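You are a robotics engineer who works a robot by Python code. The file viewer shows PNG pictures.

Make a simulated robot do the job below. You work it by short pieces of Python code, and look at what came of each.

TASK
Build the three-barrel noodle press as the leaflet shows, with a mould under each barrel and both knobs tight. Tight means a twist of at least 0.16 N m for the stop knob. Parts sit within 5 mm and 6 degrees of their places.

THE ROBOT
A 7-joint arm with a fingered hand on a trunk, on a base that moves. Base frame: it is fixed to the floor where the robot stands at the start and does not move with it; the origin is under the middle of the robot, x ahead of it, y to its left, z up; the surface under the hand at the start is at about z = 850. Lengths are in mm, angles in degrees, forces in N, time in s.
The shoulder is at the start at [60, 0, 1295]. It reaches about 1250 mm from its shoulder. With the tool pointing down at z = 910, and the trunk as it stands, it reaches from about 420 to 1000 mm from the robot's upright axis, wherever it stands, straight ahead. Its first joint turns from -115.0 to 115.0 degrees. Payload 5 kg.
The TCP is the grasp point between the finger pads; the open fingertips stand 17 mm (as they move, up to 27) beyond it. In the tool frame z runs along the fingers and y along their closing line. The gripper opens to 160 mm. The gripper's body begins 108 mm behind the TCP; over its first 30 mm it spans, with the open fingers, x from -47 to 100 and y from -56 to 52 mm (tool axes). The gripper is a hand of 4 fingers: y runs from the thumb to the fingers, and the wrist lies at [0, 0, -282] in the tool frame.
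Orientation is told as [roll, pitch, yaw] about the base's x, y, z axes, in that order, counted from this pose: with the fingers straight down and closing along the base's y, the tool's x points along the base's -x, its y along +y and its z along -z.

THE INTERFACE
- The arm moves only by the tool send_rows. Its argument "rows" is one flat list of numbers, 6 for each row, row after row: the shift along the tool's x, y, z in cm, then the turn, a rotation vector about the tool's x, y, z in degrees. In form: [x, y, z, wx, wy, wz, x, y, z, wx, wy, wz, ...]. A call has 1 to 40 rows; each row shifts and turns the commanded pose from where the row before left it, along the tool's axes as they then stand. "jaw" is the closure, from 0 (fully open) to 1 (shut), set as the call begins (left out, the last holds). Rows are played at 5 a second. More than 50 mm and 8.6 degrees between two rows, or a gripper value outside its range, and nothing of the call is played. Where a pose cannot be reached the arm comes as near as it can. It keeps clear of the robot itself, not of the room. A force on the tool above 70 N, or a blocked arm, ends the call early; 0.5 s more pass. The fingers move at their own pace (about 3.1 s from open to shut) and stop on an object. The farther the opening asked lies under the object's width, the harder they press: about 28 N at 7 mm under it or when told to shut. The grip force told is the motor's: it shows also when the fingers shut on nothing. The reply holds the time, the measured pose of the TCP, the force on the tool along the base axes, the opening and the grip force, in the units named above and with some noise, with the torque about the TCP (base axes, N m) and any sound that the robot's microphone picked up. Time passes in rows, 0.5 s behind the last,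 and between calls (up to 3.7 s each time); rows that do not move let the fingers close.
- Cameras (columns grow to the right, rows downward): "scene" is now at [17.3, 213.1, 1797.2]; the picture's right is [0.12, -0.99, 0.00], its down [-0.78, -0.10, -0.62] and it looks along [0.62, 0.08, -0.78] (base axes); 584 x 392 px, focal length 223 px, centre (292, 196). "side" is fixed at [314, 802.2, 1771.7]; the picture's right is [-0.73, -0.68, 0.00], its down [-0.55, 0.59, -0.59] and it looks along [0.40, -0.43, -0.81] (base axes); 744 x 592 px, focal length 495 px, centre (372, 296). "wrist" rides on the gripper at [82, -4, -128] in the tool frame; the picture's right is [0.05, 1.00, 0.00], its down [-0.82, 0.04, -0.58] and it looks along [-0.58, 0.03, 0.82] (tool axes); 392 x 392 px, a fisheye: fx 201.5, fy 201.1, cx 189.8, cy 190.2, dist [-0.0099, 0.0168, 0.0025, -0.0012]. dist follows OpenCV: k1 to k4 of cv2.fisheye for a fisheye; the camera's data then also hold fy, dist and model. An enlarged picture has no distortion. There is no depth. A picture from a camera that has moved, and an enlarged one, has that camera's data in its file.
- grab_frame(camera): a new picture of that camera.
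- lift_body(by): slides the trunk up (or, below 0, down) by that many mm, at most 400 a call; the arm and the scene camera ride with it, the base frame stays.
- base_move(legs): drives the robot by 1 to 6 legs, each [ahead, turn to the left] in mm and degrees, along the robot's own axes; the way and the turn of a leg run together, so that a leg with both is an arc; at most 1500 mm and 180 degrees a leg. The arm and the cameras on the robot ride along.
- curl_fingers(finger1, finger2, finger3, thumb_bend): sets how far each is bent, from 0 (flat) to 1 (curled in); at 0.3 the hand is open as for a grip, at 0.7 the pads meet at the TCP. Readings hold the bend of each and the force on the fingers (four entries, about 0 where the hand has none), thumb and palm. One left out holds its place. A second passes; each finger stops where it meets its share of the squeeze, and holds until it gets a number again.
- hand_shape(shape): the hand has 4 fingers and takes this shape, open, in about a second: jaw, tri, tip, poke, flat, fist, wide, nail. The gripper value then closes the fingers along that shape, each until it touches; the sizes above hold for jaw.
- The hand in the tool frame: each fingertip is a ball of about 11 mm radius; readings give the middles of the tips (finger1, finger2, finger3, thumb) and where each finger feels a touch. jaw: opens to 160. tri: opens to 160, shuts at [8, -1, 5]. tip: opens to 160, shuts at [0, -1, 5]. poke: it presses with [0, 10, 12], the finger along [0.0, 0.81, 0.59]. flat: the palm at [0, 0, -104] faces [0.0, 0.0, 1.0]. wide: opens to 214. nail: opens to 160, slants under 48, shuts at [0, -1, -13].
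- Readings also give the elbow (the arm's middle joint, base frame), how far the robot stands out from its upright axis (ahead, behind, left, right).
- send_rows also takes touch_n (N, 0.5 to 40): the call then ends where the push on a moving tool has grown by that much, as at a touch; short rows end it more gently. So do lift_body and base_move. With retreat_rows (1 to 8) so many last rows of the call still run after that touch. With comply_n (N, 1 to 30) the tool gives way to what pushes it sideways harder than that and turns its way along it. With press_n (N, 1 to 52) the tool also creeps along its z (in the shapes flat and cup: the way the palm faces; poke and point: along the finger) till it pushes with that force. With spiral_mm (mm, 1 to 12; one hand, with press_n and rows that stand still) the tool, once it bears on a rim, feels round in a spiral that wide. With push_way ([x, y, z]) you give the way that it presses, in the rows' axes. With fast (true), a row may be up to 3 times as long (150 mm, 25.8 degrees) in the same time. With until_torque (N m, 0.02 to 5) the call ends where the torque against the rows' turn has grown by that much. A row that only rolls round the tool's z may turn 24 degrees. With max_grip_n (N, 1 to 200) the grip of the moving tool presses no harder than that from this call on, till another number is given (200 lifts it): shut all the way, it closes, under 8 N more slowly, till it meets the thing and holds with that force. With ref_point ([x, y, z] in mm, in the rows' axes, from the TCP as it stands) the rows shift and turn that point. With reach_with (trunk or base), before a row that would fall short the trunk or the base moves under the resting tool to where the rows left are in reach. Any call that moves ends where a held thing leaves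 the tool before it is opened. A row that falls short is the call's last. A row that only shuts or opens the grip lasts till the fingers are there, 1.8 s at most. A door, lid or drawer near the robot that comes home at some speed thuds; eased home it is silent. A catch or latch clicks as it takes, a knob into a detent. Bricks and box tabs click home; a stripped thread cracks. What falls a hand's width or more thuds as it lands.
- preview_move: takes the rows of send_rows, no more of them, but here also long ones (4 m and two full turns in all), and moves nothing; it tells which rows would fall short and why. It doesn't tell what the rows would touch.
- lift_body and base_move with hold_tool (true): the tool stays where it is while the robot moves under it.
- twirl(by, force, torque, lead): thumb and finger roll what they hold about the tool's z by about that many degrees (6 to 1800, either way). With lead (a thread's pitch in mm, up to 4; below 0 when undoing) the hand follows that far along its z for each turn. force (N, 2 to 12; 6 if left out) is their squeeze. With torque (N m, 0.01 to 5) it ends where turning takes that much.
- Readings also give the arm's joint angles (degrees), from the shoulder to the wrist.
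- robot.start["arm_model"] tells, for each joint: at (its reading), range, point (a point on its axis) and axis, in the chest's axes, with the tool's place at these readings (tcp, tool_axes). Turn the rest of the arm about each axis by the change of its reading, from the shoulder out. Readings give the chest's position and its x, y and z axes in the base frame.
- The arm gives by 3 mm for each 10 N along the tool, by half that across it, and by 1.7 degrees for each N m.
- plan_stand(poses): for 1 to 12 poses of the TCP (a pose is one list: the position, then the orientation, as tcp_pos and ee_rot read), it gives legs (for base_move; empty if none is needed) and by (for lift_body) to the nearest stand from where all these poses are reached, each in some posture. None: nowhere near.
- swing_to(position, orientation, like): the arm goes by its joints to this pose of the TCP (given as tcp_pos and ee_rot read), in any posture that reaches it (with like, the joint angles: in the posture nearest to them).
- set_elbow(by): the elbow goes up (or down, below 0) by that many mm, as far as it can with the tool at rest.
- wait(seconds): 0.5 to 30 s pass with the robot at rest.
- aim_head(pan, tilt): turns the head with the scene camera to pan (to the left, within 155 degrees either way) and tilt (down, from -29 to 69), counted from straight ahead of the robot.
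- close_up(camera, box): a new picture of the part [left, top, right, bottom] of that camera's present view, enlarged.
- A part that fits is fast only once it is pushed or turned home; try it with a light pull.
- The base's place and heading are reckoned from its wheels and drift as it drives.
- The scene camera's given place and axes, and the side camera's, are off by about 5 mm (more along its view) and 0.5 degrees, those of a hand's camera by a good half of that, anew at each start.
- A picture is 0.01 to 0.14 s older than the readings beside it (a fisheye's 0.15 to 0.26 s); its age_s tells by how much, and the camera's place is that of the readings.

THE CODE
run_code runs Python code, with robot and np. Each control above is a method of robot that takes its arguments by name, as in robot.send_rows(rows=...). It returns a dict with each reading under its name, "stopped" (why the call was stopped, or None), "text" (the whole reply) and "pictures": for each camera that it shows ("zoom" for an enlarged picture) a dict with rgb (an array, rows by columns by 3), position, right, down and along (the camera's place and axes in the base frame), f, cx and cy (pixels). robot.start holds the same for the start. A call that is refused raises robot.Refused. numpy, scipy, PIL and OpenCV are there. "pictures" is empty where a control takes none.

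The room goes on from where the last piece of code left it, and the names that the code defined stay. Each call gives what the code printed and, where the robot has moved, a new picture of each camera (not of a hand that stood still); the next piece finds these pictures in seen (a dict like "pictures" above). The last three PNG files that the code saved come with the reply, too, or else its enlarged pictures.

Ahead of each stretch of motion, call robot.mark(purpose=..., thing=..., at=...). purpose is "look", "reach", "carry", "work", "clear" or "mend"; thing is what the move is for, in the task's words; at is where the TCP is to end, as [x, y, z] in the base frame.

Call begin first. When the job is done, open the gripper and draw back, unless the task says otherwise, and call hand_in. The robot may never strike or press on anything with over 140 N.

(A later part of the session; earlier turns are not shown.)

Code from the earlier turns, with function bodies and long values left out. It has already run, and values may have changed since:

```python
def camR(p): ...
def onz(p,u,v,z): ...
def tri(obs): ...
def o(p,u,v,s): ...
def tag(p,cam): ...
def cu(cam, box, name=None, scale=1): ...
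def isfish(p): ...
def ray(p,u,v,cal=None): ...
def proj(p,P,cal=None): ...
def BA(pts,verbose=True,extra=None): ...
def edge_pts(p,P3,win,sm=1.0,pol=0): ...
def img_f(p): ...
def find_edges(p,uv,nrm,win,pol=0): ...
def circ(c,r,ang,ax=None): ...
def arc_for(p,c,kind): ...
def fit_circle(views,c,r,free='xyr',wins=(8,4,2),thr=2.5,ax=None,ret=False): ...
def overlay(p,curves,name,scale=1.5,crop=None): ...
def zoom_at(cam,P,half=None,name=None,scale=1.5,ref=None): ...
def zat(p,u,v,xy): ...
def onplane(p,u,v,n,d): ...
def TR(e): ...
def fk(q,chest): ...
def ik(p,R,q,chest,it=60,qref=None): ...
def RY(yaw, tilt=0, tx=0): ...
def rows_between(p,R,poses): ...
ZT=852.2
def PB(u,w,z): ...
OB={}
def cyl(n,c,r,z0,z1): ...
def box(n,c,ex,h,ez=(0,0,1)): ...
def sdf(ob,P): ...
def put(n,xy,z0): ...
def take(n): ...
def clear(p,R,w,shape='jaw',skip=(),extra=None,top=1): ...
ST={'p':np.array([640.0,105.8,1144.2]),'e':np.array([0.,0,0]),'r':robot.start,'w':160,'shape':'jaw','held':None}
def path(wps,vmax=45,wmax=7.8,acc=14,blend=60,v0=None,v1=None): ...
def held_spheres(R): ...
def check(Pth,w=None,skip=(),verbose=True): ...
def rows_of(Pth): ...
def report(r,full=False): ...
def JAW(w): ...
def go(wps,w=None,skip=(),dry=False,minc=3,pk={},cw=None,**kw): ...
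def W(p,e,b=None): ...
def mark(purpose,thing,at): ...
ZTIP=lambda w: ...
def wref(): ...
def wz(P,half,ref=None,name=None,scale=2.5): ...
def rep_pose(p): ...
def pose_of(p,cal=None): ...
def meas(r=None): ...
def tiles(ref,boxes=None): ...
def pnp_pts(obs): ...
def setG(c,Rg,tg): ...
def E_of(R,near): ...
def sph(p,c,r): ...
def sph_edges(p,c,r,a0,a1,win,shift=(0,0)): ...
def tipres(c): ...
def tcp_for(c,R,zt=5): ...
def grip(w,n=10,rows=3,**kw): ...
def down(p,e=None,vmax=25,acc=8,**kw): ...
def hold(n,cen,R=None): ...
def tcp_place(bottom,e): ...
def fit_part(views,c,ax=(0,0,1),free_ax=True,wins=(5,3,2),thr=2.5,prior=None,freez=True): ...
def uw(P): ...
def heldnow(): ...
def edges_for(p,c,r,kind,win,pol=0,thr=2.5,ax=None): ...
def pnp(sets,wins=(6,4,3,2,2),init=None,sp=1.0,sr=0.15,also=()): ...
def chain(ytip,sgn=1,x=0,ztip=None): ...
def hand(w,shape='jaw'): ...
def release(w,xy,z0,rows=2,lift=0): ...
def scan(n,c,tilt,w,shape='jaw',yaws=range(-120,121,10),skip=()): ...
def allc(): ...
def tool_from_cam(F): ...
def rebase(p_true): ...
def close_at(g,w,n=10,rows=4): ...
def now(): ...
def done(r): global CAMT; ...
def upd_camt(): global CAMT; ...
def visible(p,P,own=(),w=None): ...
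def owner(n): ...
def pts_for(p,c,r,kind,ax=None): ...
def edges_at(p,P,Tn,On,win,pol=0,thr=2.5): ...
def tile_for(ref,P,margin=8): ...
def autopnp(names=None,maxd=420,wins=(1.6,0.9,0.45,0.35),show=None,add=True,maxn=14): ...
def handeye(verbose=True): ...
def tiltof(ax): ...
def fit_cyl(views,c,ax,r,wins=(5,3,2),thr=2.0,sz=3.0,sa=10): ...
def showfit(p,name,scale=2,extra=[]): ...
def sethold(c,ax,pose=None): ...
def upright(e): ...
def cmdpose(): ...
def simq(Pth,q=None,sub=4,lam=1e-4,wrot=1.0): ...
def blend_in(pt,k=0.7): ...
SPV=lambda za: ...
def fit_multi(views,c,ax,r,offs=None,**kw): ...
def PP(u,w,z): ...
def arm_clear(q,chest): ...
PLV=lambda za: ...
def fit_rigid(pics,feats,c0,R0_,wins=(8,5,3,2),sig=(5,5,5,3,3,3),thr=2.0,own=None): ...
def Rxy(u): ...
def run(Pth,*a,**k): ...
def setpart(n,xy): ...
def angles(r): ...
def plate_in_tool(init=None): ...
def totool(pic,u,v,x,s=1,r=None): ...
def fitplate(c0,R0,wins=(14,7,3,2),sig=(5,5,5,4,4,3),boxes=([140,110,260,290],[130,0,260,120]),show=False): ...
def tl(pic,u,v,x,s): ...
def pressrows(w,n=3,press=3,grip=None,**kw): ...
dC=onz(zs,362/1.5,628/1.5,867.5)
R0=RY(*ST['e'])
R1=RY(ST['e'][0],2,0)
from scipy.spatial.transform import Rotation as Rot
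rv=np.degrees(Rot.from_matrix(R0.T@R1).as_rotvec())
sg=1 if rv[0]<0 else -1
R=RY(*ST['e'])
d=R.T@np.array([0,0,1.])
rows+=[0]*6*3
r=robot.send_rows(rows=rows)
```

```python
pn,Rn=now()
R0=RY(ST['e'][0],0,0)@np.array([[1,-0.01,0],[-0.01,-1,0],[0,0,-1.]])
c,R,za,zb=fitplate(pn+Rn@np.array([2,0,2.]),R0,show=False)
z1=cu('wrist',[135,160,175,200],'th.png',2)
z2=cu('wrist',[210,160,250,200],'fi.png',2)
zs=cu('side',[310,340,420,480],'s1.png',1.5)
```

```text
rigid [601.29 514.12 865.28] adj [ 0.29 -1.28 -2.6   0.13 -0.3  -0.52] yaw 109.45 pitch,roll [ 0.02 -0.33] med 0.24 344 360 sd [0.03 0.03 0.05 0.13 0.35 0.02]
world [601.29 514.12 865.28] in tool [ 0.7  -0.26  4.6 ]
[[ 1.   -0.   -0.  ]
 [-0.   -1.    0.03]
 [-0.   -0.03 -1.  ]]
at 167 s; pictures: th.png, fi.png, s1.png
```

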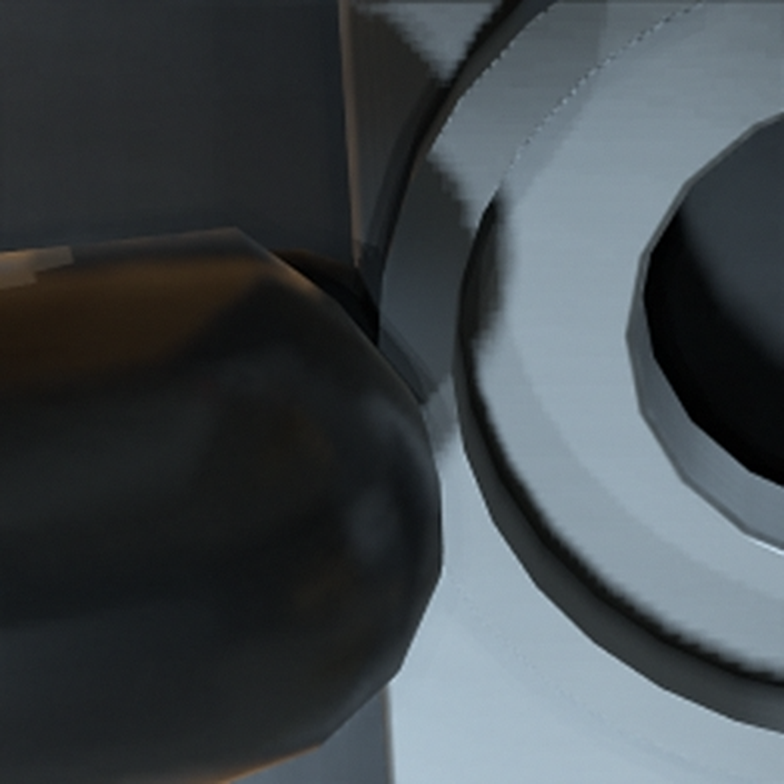

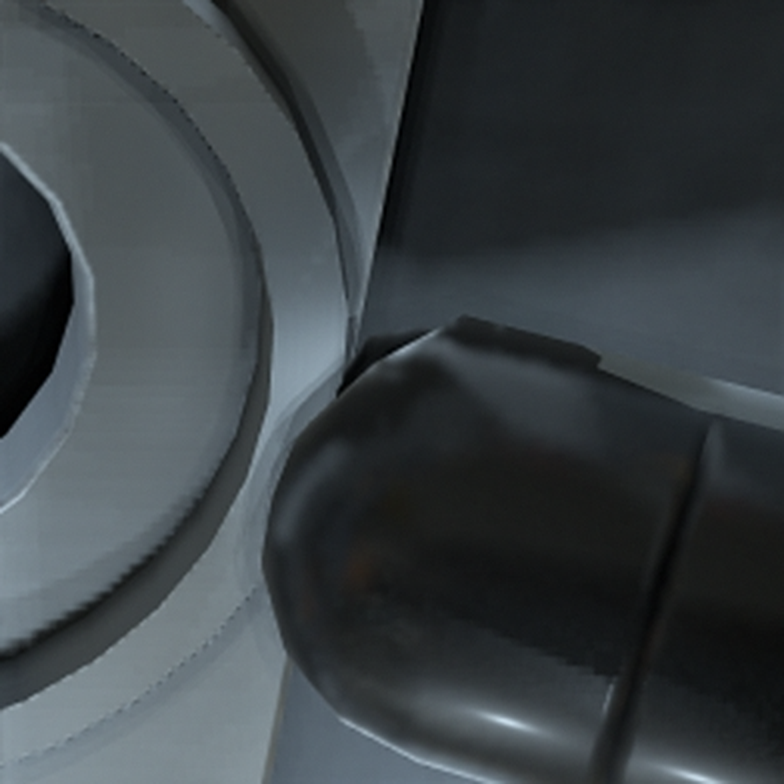

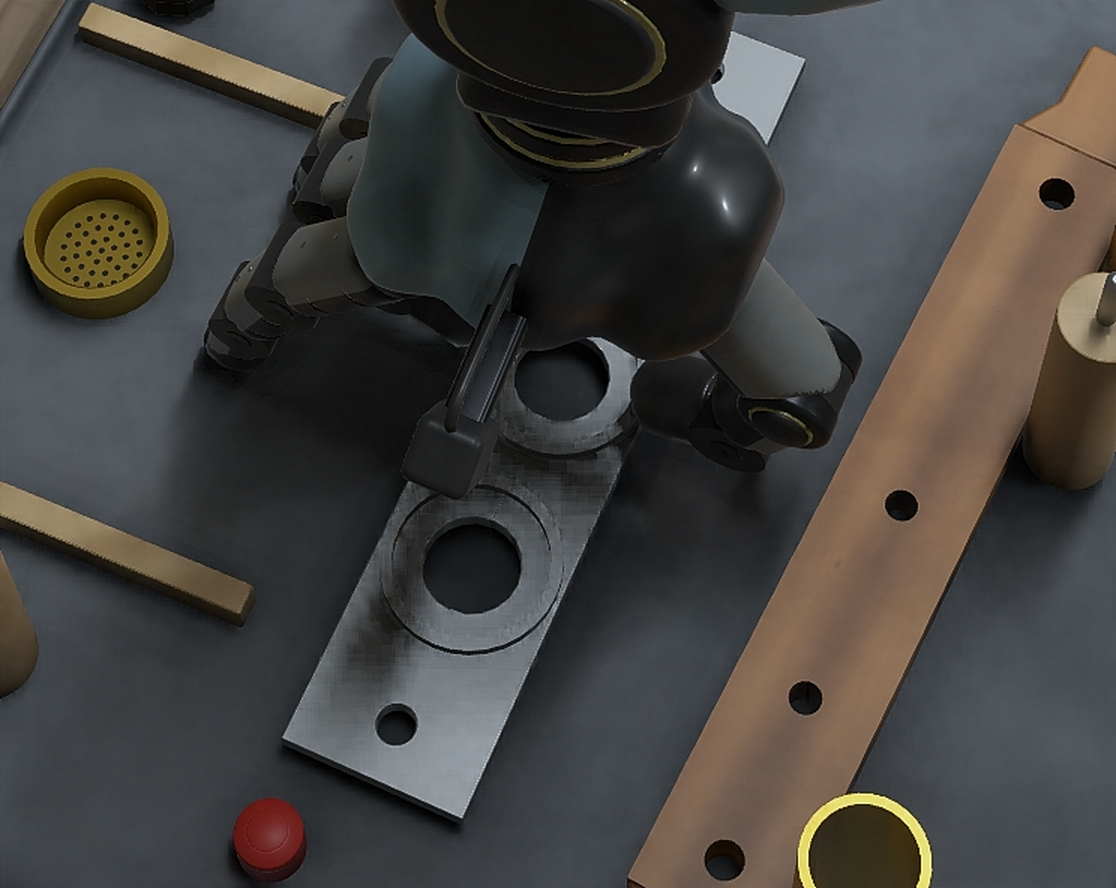

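```python
cP=c.copy(); aP=np.array([np.cos(np.radians(109.45)),np.sin(np.radians(109.45))]); bP=np.array([aP[1],-aP[0]])
def ab(P): d=np.array(P[:2])-cP[:2]; return np.round([d@aP,d@bP],1)
for n in ['stick1','stick2']:
    _,cc,RR,hh=OB[n]; print(n,ab(cc-RR[:,0]*hh[0]),ab(cc+RR[:,0]*hh[0]),hh)
for n in ['barA','plC','capC','knA','dieA','dieB']: print(n,ab(OB[n][1]),OB[n][2:])
print('dieC',ab(dC))
zw=cu('wrist',[240,10,390,160],'w1.png',2)
zs=cu('side',[240,320,380,470],'s1.png',1.5)
zb=cu('wrist',[200,195,300,295],'w3.png',2)
```

```text
stick1 [-56.9  59.5] [-55.  199.5] [70.   5.   6.5]
stick2 [103.8  57.9] [105.7 197.9] [70.   5.   6.5]
barA [-118.9   83.6] (17.5, 852.2, 932.5)
plC [145.1 122.9] (14, 852.2, 946.8000000000001)
capC [162.4  21. ] (10, 852.2, 866.7)
knA [-84.3 180.1] (16, 852.2, 871.2)
dieA [-202.7   94.5] (23, 852.2, 867.5)
dieB [-218.4    4.4] (23, 852.2, 867.5)
dieC [ 16.1 156.3]
at 167 s; pictures: w1.png, s1.png, w3.png
```

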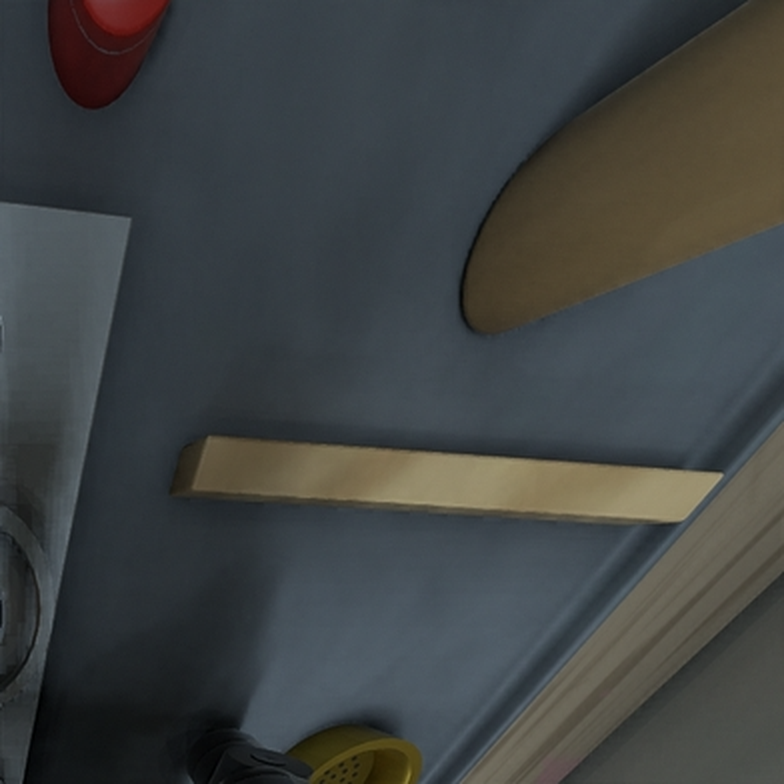

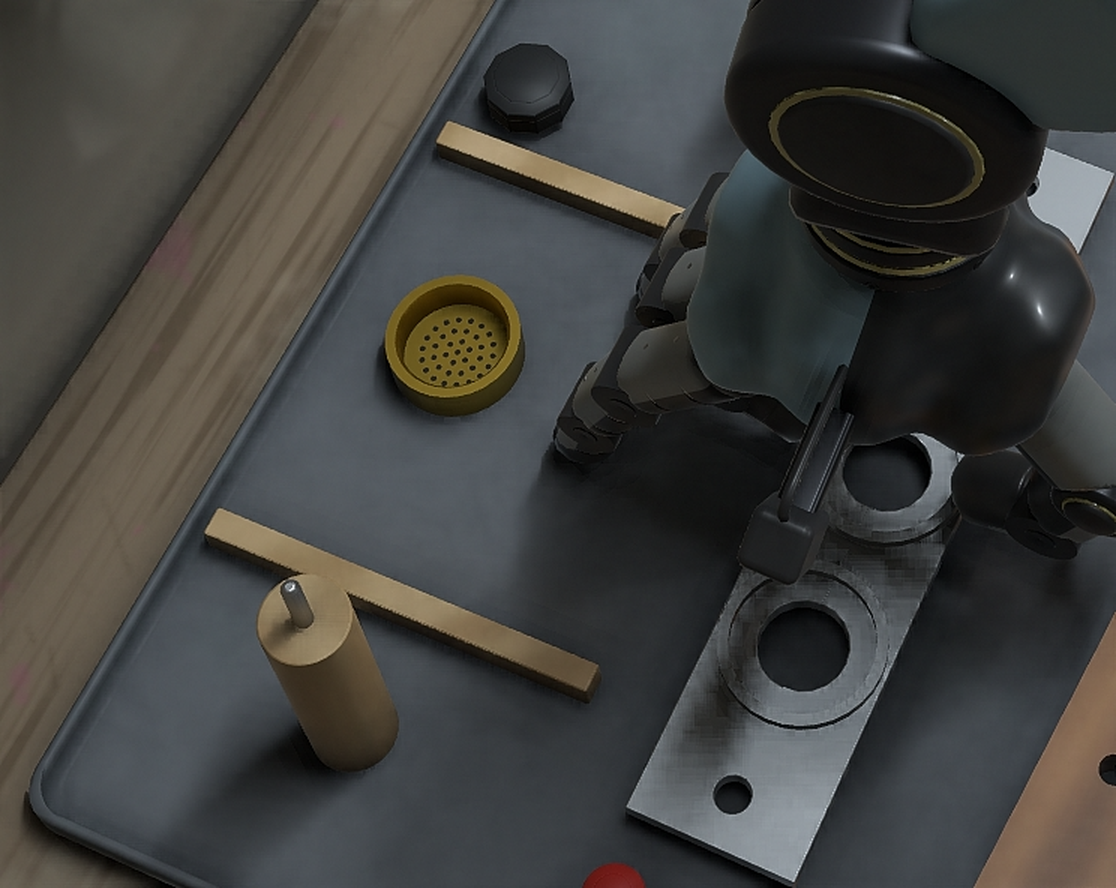

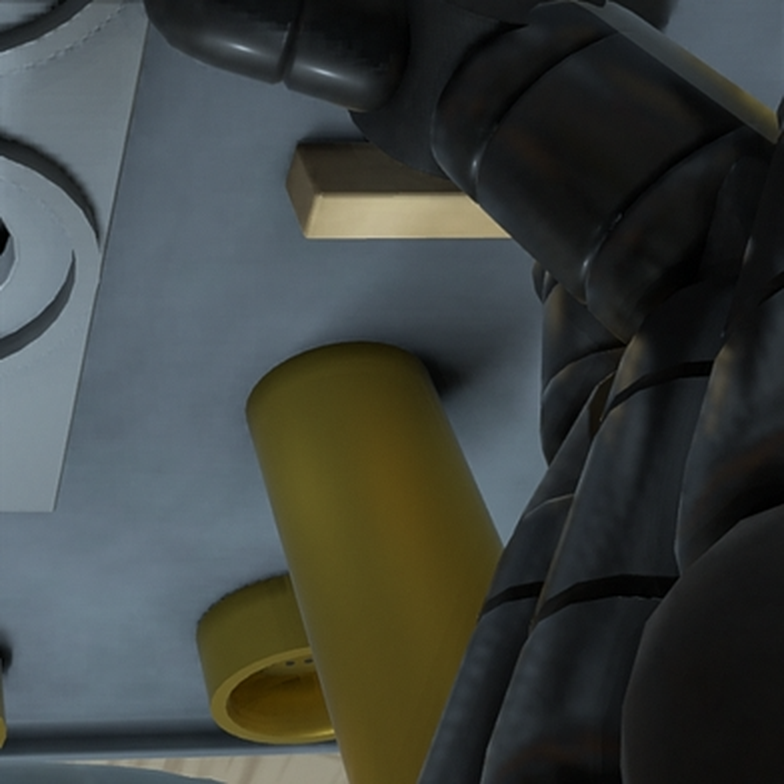

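```python
def hgt(pic,b,t,s):
    B=onz(pic,b[0]/s,b[1]/s,ZT); O,d=ray(pic,t[0]/s,t[1]/s); tt=((B[:2]-O[:2])@d[:2])/(d[:2]@d[:2]); P=O+tt*d; return ab(B),round(P[2]-ZT,1),np.round(np.linalg.norm(P[:2]-B[:2]),1)
print(hgt(zb,(297,144),(312,192),2),hgt(zb,(286,184),(305,238),2))
print(hgt(zw,(183,447),(209,435),2),hgt(zw,(170,494),(195,496),2))
print('barA base',[ab(onz(zb,u/2,v/2,ZT)) for u,v in [(247,410),(290,360),(350,342),(420,352)]])
print('plC base',[ab(onz(zw,u/2,v/2,ZT)) for u,v in [(485,334),(461,300),(480,230),(530,158)]])
print('st2 top',[ab(onz(zs,u/1.5,v/1.5,ZT+10)) for u,v in [(598,664),(585,688),(218,509),(205,532)]])
print('st1 top',[ab(onz(zs,u/1.5,v/1.5,ZT+10)) for u,v in [(448,122),(436,143),(682,210)]])
print('plate corners',[ab(onz(zs,u/1.5,v/1.5,865.3)) for u,v in [(626,808),(794,880),(1112,173)]])
```

```text
(array([-54. ,  60.5]), np.float64(10.3), np.float64(0.6)) (array([-62.9,  60.7]), np.float64(11.6), np.float64(0.2))
(array([108.1,  58.5]), np.float64(11.4), np.float64(0.1)) (array([98.8, 58.8]), np.float64(12.7), np.float64(1.8))
barA base [array([-123.6,   66.6]), array([-108.4,   71.6]), array([-103.2,   81.7]), array([-106.1,   95.8])]
plC base [array([131.7, 124. ]), array([136. , 113.8]), array([145.2, 110. ]), array([154., 113.])]
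st2 top [array([98.4, 59.4]), array([107. ,  59.6]), array([101. , 199.2]), array([109.7, 198.9])]
st1 top [array([-59.9, 201.1]), array([-50.5, 200.8]), array([-60.8, 107.5])]
plate corners [array([136.9,  29.6]), array([136.2, -27.6]), array([-133.1,  -27.3])]
at 167 s; pictures: none, as the robot has not moved
```

```python
Rm=meas()[1]
for tx in (2,-2): print(tx,np.round(np.degrees(Rot.from_matrix(RY(ST['e'][0],0,tx).T@Rm).as_rotvec()),2))
best=min((2,-2),key=lambda tx:np.linalg.norm(Rot.from_matrix(RY(ST['e'][0],0,tx).T@Rm).as_rotvec()))
SG=np.sign(best); ST['e']=np.array([ST['e'][0],0,best]); print(ST['e'],ST['p'],now()[0])
OB['dieC']=('c',dC[:2].copy(),23,ZT,867.5)
p0=ST['p'].copy(); A3=np.r_[aP,0]; B3=np.r_[bP,0]; Z3=np.array([0,0,1.])
e1=np.array([ST['e'][0],0,SG*5])
wps=[W(p0+Z3*14,ST['e'],8),W(p0+Z3*15+A3*36+B3*22,e1,18),W(p0+Z3*14+A3*40+B3*72,e1,6),W(p0+Z3*8+A3*40+B3*72,e1)]
Pth=path(wps,vmax=10,acc=2.5,wmax=1.5)
print(len(Pth))
go(wps,w=None,skip=('plate',),dry=True,cw=45,pk=dict(vmax=10,acc=2.5,wmax=1.5))
```

```text
2 [-4.19 -0.11 -0.03]
-2 [-0.19 -0.11 -0.03]
[-70.6   0.   -2. ] [599.84 514.27 869.01] [601.59 513.49 869.88]
15
rows 15 hand [(-1.6, 'table', 0, [6.0, -35.0, 16.0])] arm (178.0, 'wall', 11) q_end [-56.  54. -19.  77.  18.  47.  14.] j7 11 14 ikerr 0.0
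at 167 s; pictures: scene, wrist, side
```

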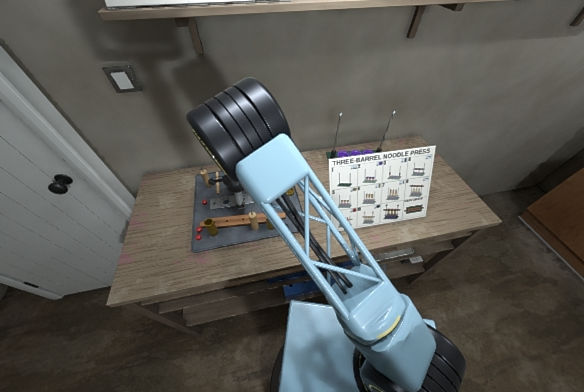

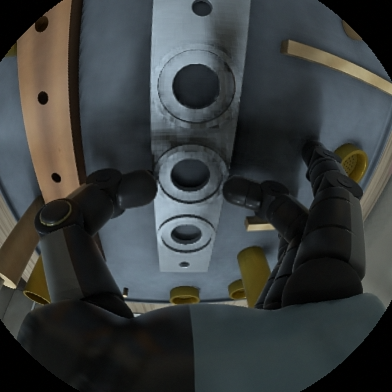

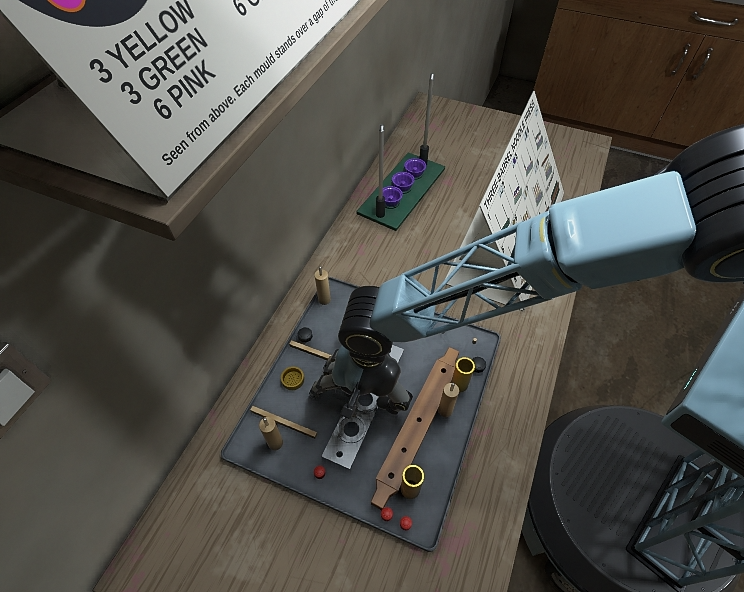

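```python
mark('carry','metal plate',p0+Z3*5+A3*40+B3*72)
wps[-1]=W(p0+Z3*6+A3*40+B3*72,e1)
r=go(wps,w=None,skip=('plate',),minc=-5,cw=45,pk=dict(vmax=10,acc=2.5,wmax=1.5),still=2)
print(r['text'].split('joint angles')[0])
pn,Rn=now()
c,R,za,zb=fitplate(pn+Rn@ST['pl'][0],Rn@ST['pl'][1]); print(ab(c))
zs=cu('side',[250,320,390,480],'s1.png',1.5)
```

```text
rows 15 hand [(-1.6, 'table', 0, [6.0, -35.0, 16.0])] arm (178.0, 'wall', 11) q_end [-56.  54. -19.  77.  18.  47.  14.] j7 11 14 ikerr 0.0
t 170.1 stop: None | tcp [655.14 575.4  875.14] dp [ 0.73 -0.57  0.13] drot [ 0.12 -0.06  0.02] | F [-0.4, -1.1, 1.6] T [0.01, 0.03, 0.01] | w 45.9 grip 10.3
   tips [[30.4, 95.1, 3.6], [0.3, 32.9, -10.7], [-30.2, 95.1, 5.3], [-0.8, -36.6, -12.8]] ff [0.1, 8.6, 0.2, 0.1, 9.4, 0.1] q [-55.7, 53.6, -18.6, 77.3, 17.6, 47.0, 13.8] chest [-0.0, -0.0, 1145.8] armclear (178.3, 'wall', 11)
   > mean force: [-0.88, -1.24, 1.23]
   > touch: [-, [1.1, 26.8, -0.3], -, [1.9, -27.9, -0.6]]
   > joints allow a turn about the tool's z of: [180.0, -230.0]
t: 170.1
tcp_pos: [656.5, 573.5, 876.7]
ee_rot: [5.2, 0.0, -70.4]
contact_force: [-0.4, -1.1, 1.6]
mean force: [-0.88, -1.24, 1.23]
torque: [0.01, 0.03, 0.01]
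gripper_width: 45.9
grasp_force: 10.3
shape: nail
bend: [0.26, 0.63, 0.27, 0.47]
finger forces: [0.1, 8.6, 0.2, 0.1, 9.4, 0.1]
fingertips: [[30.4, 95.1, 3.6], [0.3, 32.9, -10.7], [-30.2, 95.1, 5.3], [-0.8, -36.6, -12.8]]
touch: [-, [1.1, 26.8, -0.3], -, [1.9, -27.9, -0.6]]

rigid [656.39 576.38 869.76] adj [ 0.08 -0.02  0.22 -0.19  0.17 -0.01] yaw 109.44 pitch,roll [ 0.07 -3.05] med 0.23 347 360 sd [0.03 0.03 0.05 0.14 0.36 0.02]
world [656.39 576.38 869.76] in tool [ 0.66 -0.17  4.38]
[[ 1.   -0.   -0.  ]
 [-0.   -1.    0.04]
 [-0.   -0.04 -1.  ]]
[40.4 72.7]
at 170 s; pictures: scene, wrist, side, pa.png, pb.png, s1.png
```

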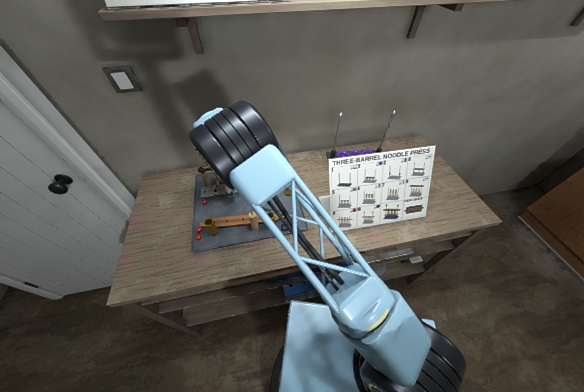

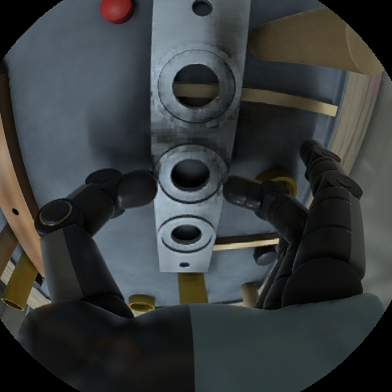

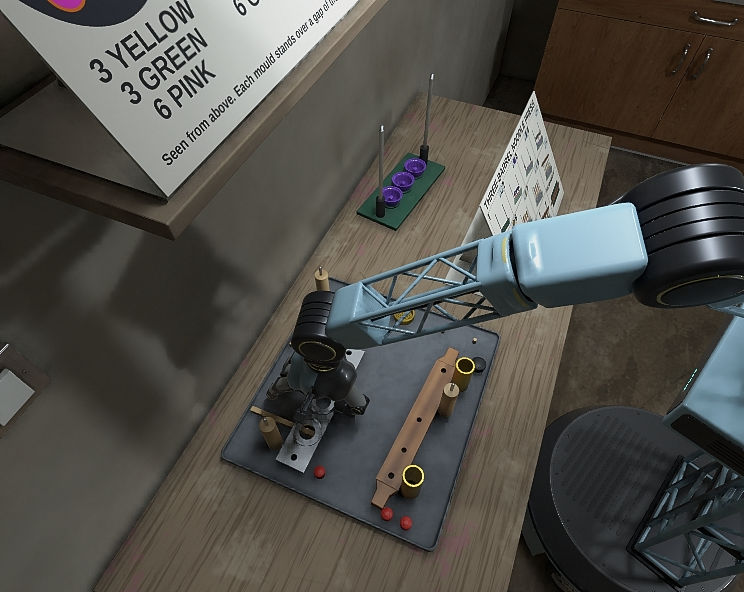

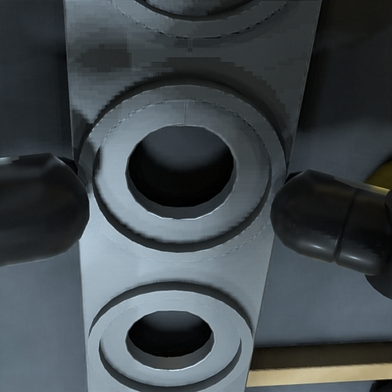

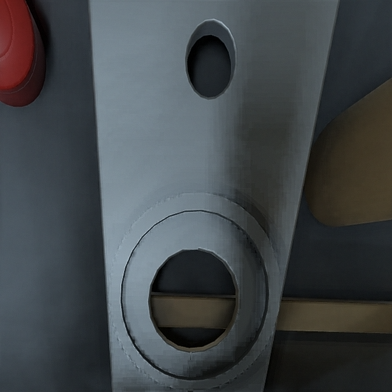

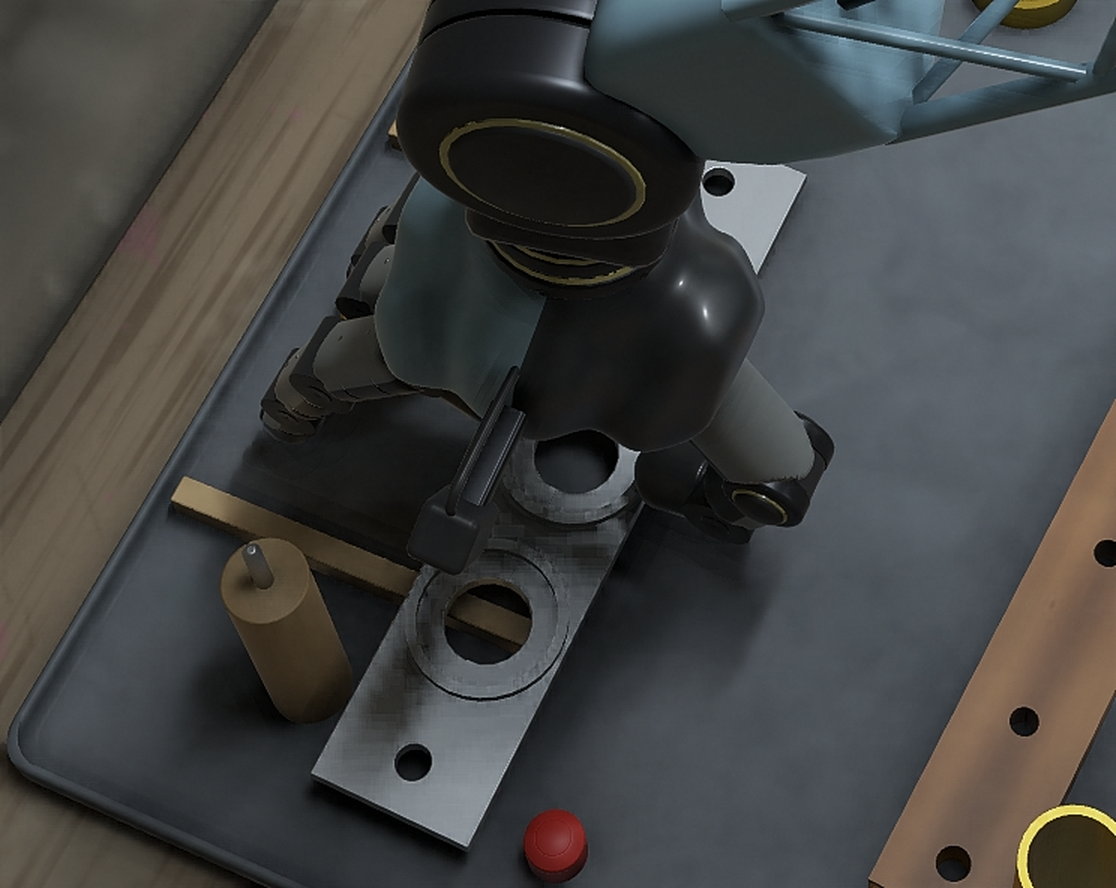

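```python
p1=ST['p'].copy()
wps=[W(p1+Z3*3+A3*2,e1,1),W(p1+Z3*3+A3*7,e1,1),W(p1+A3*9+Z3*0.3,e1)]
r=go(wps,w=None,skip=('plate','dieC'),minc=-10,cw=45,pk=dict(vmax=4,acc=2,wmax=1.5),still=2)
pn,Rn=now()
c,R,za,zb=fitplate(pn+Rn@ST['pl'][0],Rn@ST['pl'][1]); print(ab(c))
```

```text
rows 5 hand [(2.4, 'table', 0, [6.0, -35.0, 16.0])] arm (177.5, 'wall', 11) q_end [-56.  54. -19.  76.  18.  48.  15.] j7 14 15 ikerr 0.0
t 171.6 stop: None | tcp [651.07 584.51 876.85] dp [-0.34  0.06  1.55] drot [ 0.15 -0.15  0.02] | F [-0.3, -0.9, -2.0] T [-0.01, 0.02, 0.02] | w 45.7 grip 10.1
   tips [[30.4, 95.1, 3.6], [0.3, 32.9, -10.7], [-30.2, 95.1, 5.3], [-0.8, -36.6, -12.8]] ff [0.0, 8.1, 0.0, 0.0, 8.1, 0.1] q [-56.2, 53.9, -18.7, 76.7, 17.4, 47.3, 14.6] chest [0.2, 0.2, 1145.8] armclear (178.3, 'wall', 11)
   > mean force: [0.12, 0.03, -1.07]
   > touch: [-, [2.7, 27.3, 0.0], -, [1.6, -27.8, -1.4]]
   > joints allow a turn about the tool's z of: [180.0, -230.0]
rigid [653.22 585.81 871.41] adj [ 0.    0.05 -0.11  0.02 -0.16  0.  ] yaw 109.38 pitch,roll [ 0.03 -3.29] med 0.22 347 360 sd [0.03 0.03 0.05 0.14 0.36 0.02]
world [653.22 585.81 871.41] in tool [ 0.7  -0.16  4.5 ]
[[ 1.   -0.    0.  ]
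 [-0.   -1.    0.04]
 [ 0.   -0.04 -1.  ]]
[50.3 72.8]
at 172 s; pictures: scene, wrist, side, pa.png, pb.png
```

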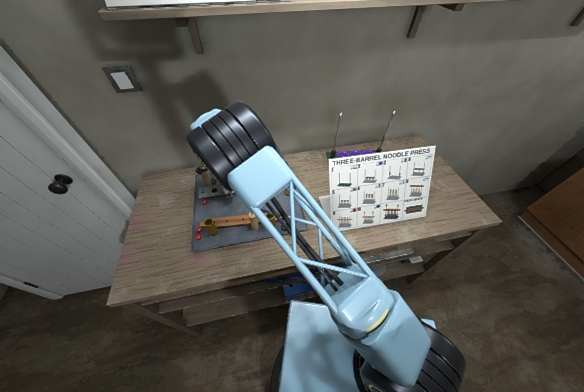

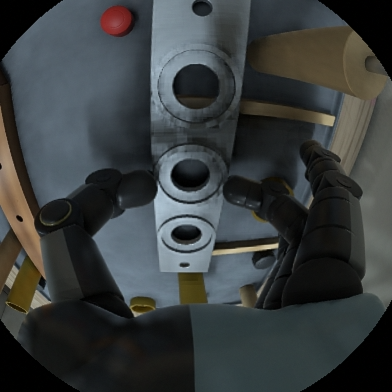

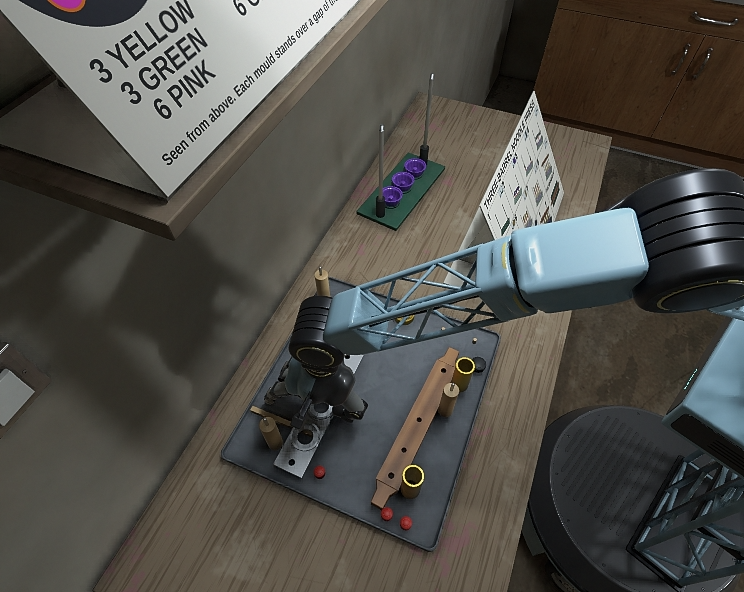

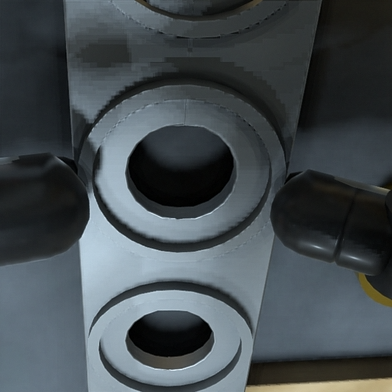

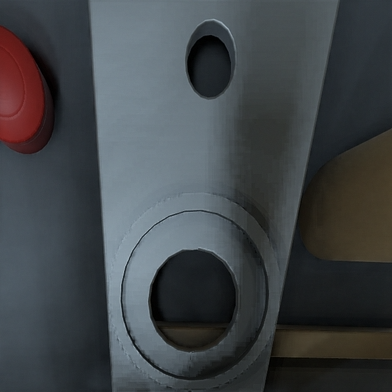

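```python
mark('clear','metal plate',ST['p']+Z3*32)
r=robot.send_rows(rows=[0]*6*2,jaw=1-60/160); done(r); ST['w']=60
print(r['text'].split('joint angles')[0])
p1=ST['p'].copy(); e0=np.array([ST['e'][0],0,0.])
if r['gripper_width']>55:
    r=go([W(p1+Z3*12,e1,5),W(p1+Z3*32,e0)],w=80,skip=('plate','dieC'),minc=-10,pk=dict(vmax=18,acc=6))
    if r['stopped'] is None and r['tcp_pos'][2]>903:
        r=robot.hand_shape(shape='jaw'); done(r); ST['shape']='jaw'; ST['w']=160
        print(r['text'].split('joint angles')[0])
        pn,Rn=now()
        Rf=Rot.from_euler('z',109.4,degrees=True).as_matrix()
        c,R,za,zb=fitplate(np.array([653.2,585.8,870]),Rf if abs(np.trace(Rf.T@R)-3)<0.1 else R); print(ab(c))
```

```text
t: 173.2
tcp_pos: [652.4, 582.9, 878.0]
ee_rot: [5.3, 0.0, -70.4]
contact_force: [0.7, 0.8, 0.8]
mean force: [0.1, 0.07, -0.13]
torque: [-0.02, 0.01, 0.01]
gripper_width: 60.1
grasp_force: 0.0
shape: nail
bend: [0.02, 0.56, 0.01, 0.42]
finger forces: [0.1, 0.0, 0.1, 0.1, 0.0, 0.0]
fingertips: [[29.8, 123.3, -15.4], [-0.1, 41.0, -3.4], [-30.0, 124.8, -15.2], [-0.6, -43.0, -4.0]]

rows 5 hand [(1.8, 'table', 0, [6.0, -52.0, 16.0])] arm (152.9, 'wall', 11) q_end [-55.  54. -18.  71.  17.  57.  15.] j7 15 15 ikerr 0.0001
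t 174.6 stop: None | tcp [650.84 584.69 906.45] dp [-0.58  0.23 -0.85] drot [ 0.03 -0.41 -0.07] | F [0.5, -0.9, 0.4] T [-0.01, 0.0, -0.01] | w 80.2 grip 0.1
   tips [[29.8, 123.3, -15.4], [0.0, 50.6, 6.1], [-30.0, 124.8, -15.2], [-0.1, -53.0, 3.7]] ff [0.1, 0.1, 0.1, 0.0, 0.0, 0.0] q [-54.7, 54.0, -18.1, 71.5, 17.0, 56.8, 14.9] chest [0.2, 0.2, 1145.8] armclear (155.1, 'wall', 11)
   > joints allow a turn about the tool's z of: [180.0, -220.0]
t: 175.5
tcp_pos: [652.2, 582.7, 908.1]
ee_rot: [0.5, -0.2, -70.5]
contact_force: [0.7, 0.4, 0.6]
torque: [-0.02, -0.01, -0.02]
gripper_width: 160.1
grasp_force: 0.1
shape: jaw
bend: [0.29, 0.31, 0.29, 0.31]
finger forces: [0.0, 0.0, 0.0, 0.0, 0.0, 0.0]
fingertips: [[29.0, 90.9, 6.0], [0.1, 87.8, 6.3], [-29.7, 90.7, 6.0], [-0.5, -91.2, 4.6]]

rigid [654.09 584.84 868.48] adj [ 0.89 -0.96 -1.52 -0.31  0.97 -0.03] yaw 109.36 pitch,roll [0.03 1.02] med 0.22 447 450 sd [0.03 0.03 0.06 0.16 0.44 0.02]
world [654.09 584.84 868.48] in tool [ 0.37  0.2  37.12]
[[ 1.   -0.   -0.  ]
 [-0.   -1.    0.03]
 [-0.   -0.03 -1.  ]]
[49.1 73.3]
at 176 s; pictures: scene, wrist, side, pa.png, pb.png
```

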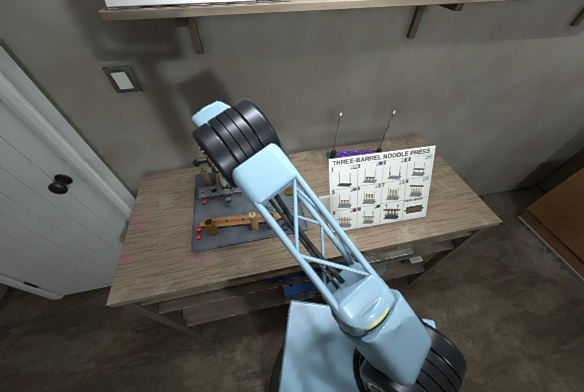

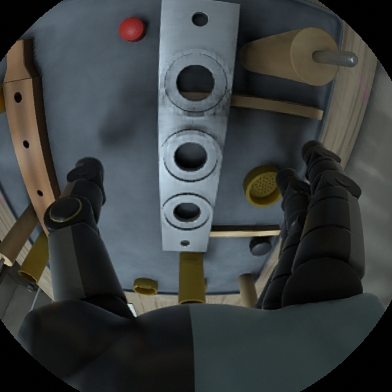

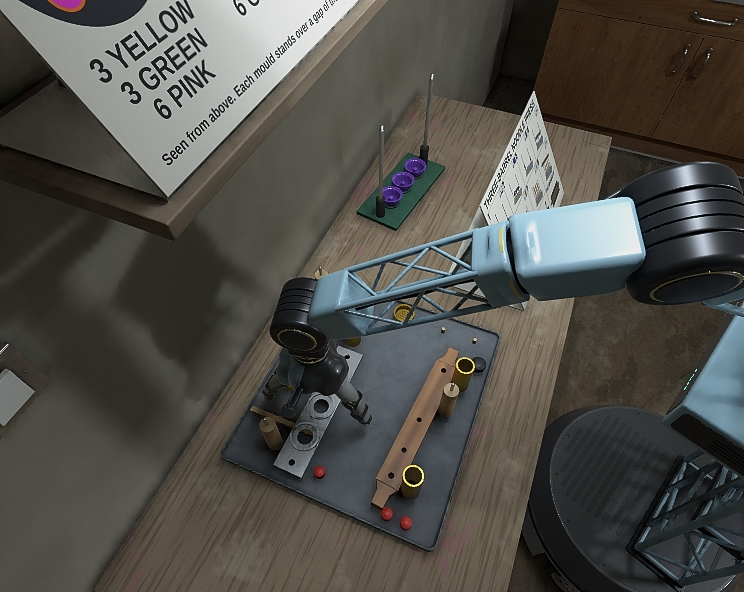

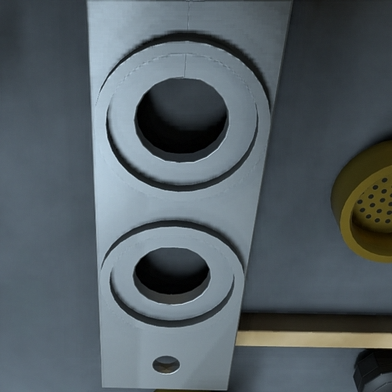

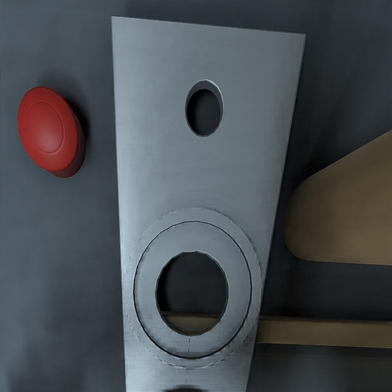

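```python
OB['plate']=('b',np.array([c[0],c[1],866.2]),np.array([[aP[0],-aP[1],0],[aP[1],aP[0],0],[0,0,1.]]),np.array([135,28.5,3]))
pn,Rn=now()
tgt=ST['p']+Rn@np.array([0.37-5,0.2,0])+np.array([0,0,-32.5]); tgt[2]=ST['p'][2]-33.3
mark('reach','metal plate',tgt)
r=robot.send_rows(rows=[0]*6,jaw=1-65/160); done(r); ST['w']=65; print(r['gripper_width'],r['fingertips'])
if r['gripper_width']<70:
    r=go([W(ST['p']+(tgt-ST['p'])*np.array([1,1,0.3]),e0,4),W(tgt,e0)],w=65,skip=('plate',),minc=-2,pk=dict(vmax=14,acc=5),still=2)
    pn,Rn=now()
    c,R,za,zb=fitplate(c,R); print(ab(c))
```

```text
65.0 [[30.4, 42.1, 6.0], [-0.1, 41.8, 6.1], [-30.0, 41.6, 6.6], [-0.5, -45.7, 4.3]]
rows 5 hand [(2.3, 'table', 4, [6.0, 42.0, 18.0]), (10.6, 'dieC', 3, [-30.0, 43.0, 6.0]), (24.8, 'stick2', 0, [36.0, 42.0, 18.0])] arm (152.9, 'wall', 11) q_end [-54.  56. -17.  72.  18.  55.  14.] j7 14 15 ikerr 0.0
t 179.7 stop: None | tcp [653.65 579.61 873.14] dp [ 0.51 -0.54 -0.86] drot [ 0.03 -0.41 -0.07] | F [0.5, -0.6, 0.1] T [0.0, 0.03, 0.0] | w 64.7 grip 0.0
   tips [[30.4, 43.0, 6.0], [0.3, 43.5, 6.3], [-30.0, 41.6, 6.6], [-0.7, -45.2, 4.1]] ff [0.1, 0.1, 0.1, 0.0, 0.0, 0.0] q [-54.4, 56.1, -18.0, 72.0, 18.0, 54.2, 13.9] chest [0.1, 0.1, 1145.9] armclear (154.7, 'wall', 11)
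   > mean force: [-0.17, 0.19, 0.32]
   > joints allow a turn about the tool's z of: [180.0, -220.0]
rigid [652.76 585.82 869.34] adj [-1.33  0.97  0.87  0.09 -0.37  0.09] yaw 109.45 pitch,roll [-0.    0.64] med 0.22 327 332 sd [0.03 0.03 0.05 0.14 0.36 0.02]
world [652.76 585.82 869.34] in tool [ 5.43 -0.57  3.63]
[[ 1.    0.   -0.  ]
 [ 0.   -1.    0.02]
 [-0.   -0.02 -1.  ]]
[50.5 72.4]
at 180 s; pictures: scene, wrist, side, pa.png, pb.png
```

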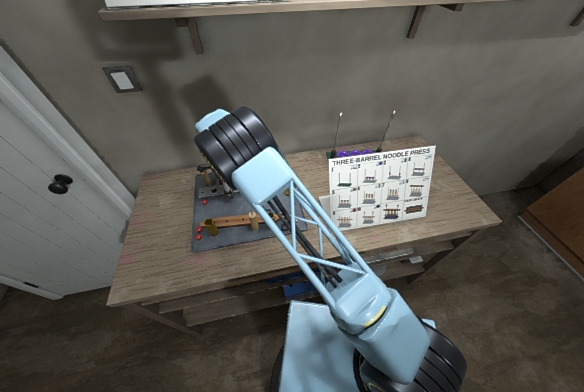

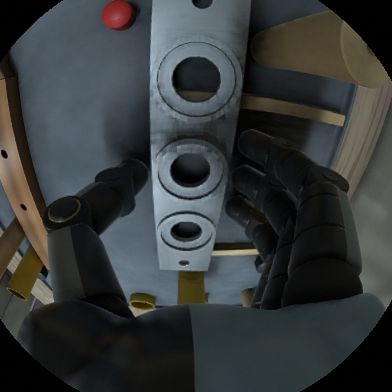

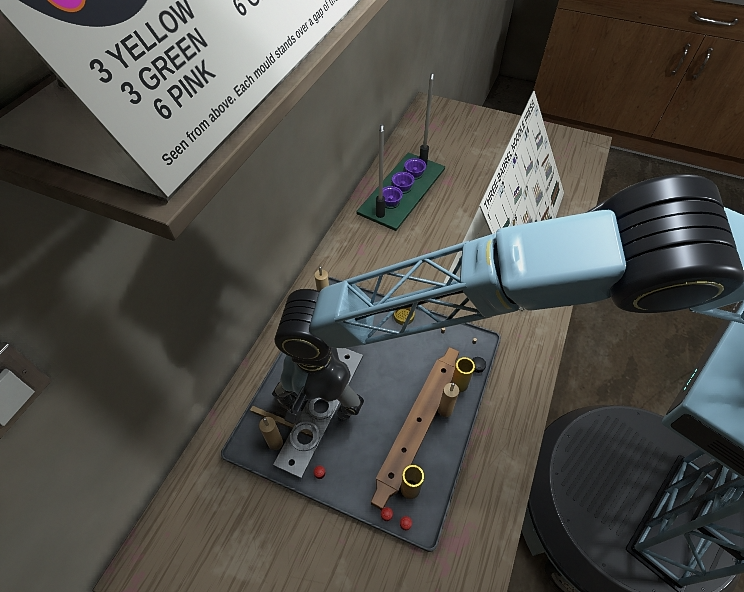

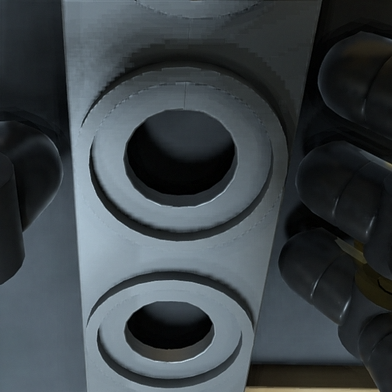

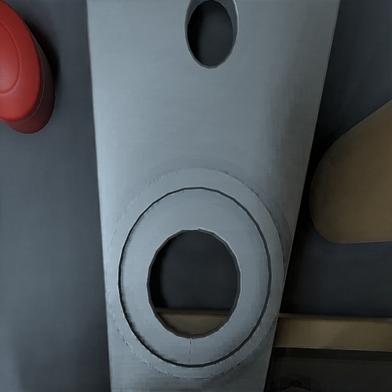

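```python
r=go([W(ST['p']-Z3*1.0,e0)],w=44,skip=('plate',),minc=-5,cw=60,still=3,max_grip_n=18)
print(r['text'].split('joint angles')[0])
if r['grasp_force']>8:
    mark('carry','metal plate',ST['p']+Z3*25)
    r=go([W(ST['p']+Z3*25-B3*3,e0)],w=None,skip=('plate',),minc=-5,cw=57,still=2,pk=dict(vmax=10,acc=3))
    pn,Rn=now()
    c,R,za,zb=fitplate(pn+Rn@ST['pl'][0],Rn@ST['pl'][1]); print(ab(c))
```

```text
rows 1 hand [(1.3, 'table', 0, [6.0, 39.0, 18.0])] arm (153.1, 'wall', 11) q_end [-54.  56. -18.  72.  18.  55.  14.] j7 14 14 ikerr 0.0
t 181.0 stop: None | tcp [653.84 579.41 871.54] dp [ 0.71 -0.74 -1.46] drot [ 0.06 -0.5  -0.07] | F [-0.4, -0.3, 0.7] T [0.03, -0.04, 0.05] | w 53.2 grip 18.3
   tips [[29.6, 36.9, 6.1], [-0.5, 36.7, 5.6], [-30.3, 37.6, 7.0], [-0.1, -38.6, 3.9]] ff [5.5, 5.5, 5.6, 0.0, 17.5, 0.0] q [-54.4, 56.0, -18.0, 72.2, 18.0, 54.0, 13.9] chest [-0.0, 0.1, 1145.9] armclear (155.5, 'wall', 11)
   > mean force: [-0.4, 0.45, -0.05]
   > touch: [[29.6, 29.5, 5.6], [-0.1, 28.6, 6.2], [-29.6, 29.5, 5.8], [0.4, -28.6, 4.1]]
   > joints allow a turn about the tool's z of: [180.0, -220.0]
t: 181.0
tcp_pos: [655.2, 577.5, 873.1]
ee_rot: [0.6, -0.2, -70.5]
contact_force: [-0.4, -0.3, 0.7]
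mean force: [-0.4, 0.45, -0.05]
torque: [0.03, -0.04, 0.05]
gripper_width: 53.2
grasp_force: 18.3
shape: jaw
bend: [0.57, 0.57, 0.57, 0.56]
finger forces: [5.5, 5.5, 5.6, 0.0, 17.5, 0.0]
fingertips: [[29.6, 36.9, 6.1], [-0.5, 36.7, 5.6], [-30.3, 37.6, 7.0], [-0.1, -38.6, 3.9]]
touch: [[29.6, 29.5, 5.6], [-0.1, 28.6, 6.2], [-29.6, 29.5, 5.8], [0.4, -28.6, 4.1]]

rows 6 hand [(1.8, 'table', 0, [6.0, 38.0, 18.0]), (18.8, 'stick2', 3, [36.0, 38.0, 18.0])] arm (153.3, 'wall', 11) q_end [-55.  55. -18.  72.  18.  56.  14.] j7 14 14 ikerr 0.0
t 182.7 stop: None | tcp [651.7  578.89 897.55] dp [ 1.39 -0.26 -0.46] drot [-0.06 -0.44 -0.07] | F [0.1, -0.3, -1.4] T [-0.05, 0.0, 0.0] | w 53.2 grip 17.5
   tips [[29.6, 36.9, 6.1], [-0.5, 36.7, 5.6], [-30.3, 37.6, 7.0], [-0.1, -38.6, 3.9]] ff [5.6, 5.6, 5.6, 0.1, 16.9, 0.1] q [-54.6, 54.2, -18.2, 72.6, 17.4, 55.5, 14.2] chest [0.2, 0.2, 1145.9] armclear (157.5, 'wall', 11)
   > mean force: [0.03, 0.01, -2.51]
   > touch: [[29.8, 29.2, 6.1], [-0.1, 28.6, 5.9], [-29.8, 29.5, 6.0], [-0.2, -29.0, 3.2]]
   > joints allow a turn about the tool's z of: [180.0, -220.0]
rigid [650.69 583.8  893.65] adj [ 0.12  0.52  0.75 -0.25  0.19 -0.02] yaw 109.32 pitch,roll [-0.15  0.94] med 0.23 323 329 sd [0.03 0.03 0.06 0.14 0.36 0.02]
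world [650.69 583.8  893.65] in tool [ 5.87 -0.28  2.88]
[[ 1.    0.   -0.  ]
 [ 0.   -1.    0.02]
 [-0.   -0.02 -1.  ]]
[49.3 69.8]
at 183 s; pictures: scene, wrist, side, pa.png, pb.png
```

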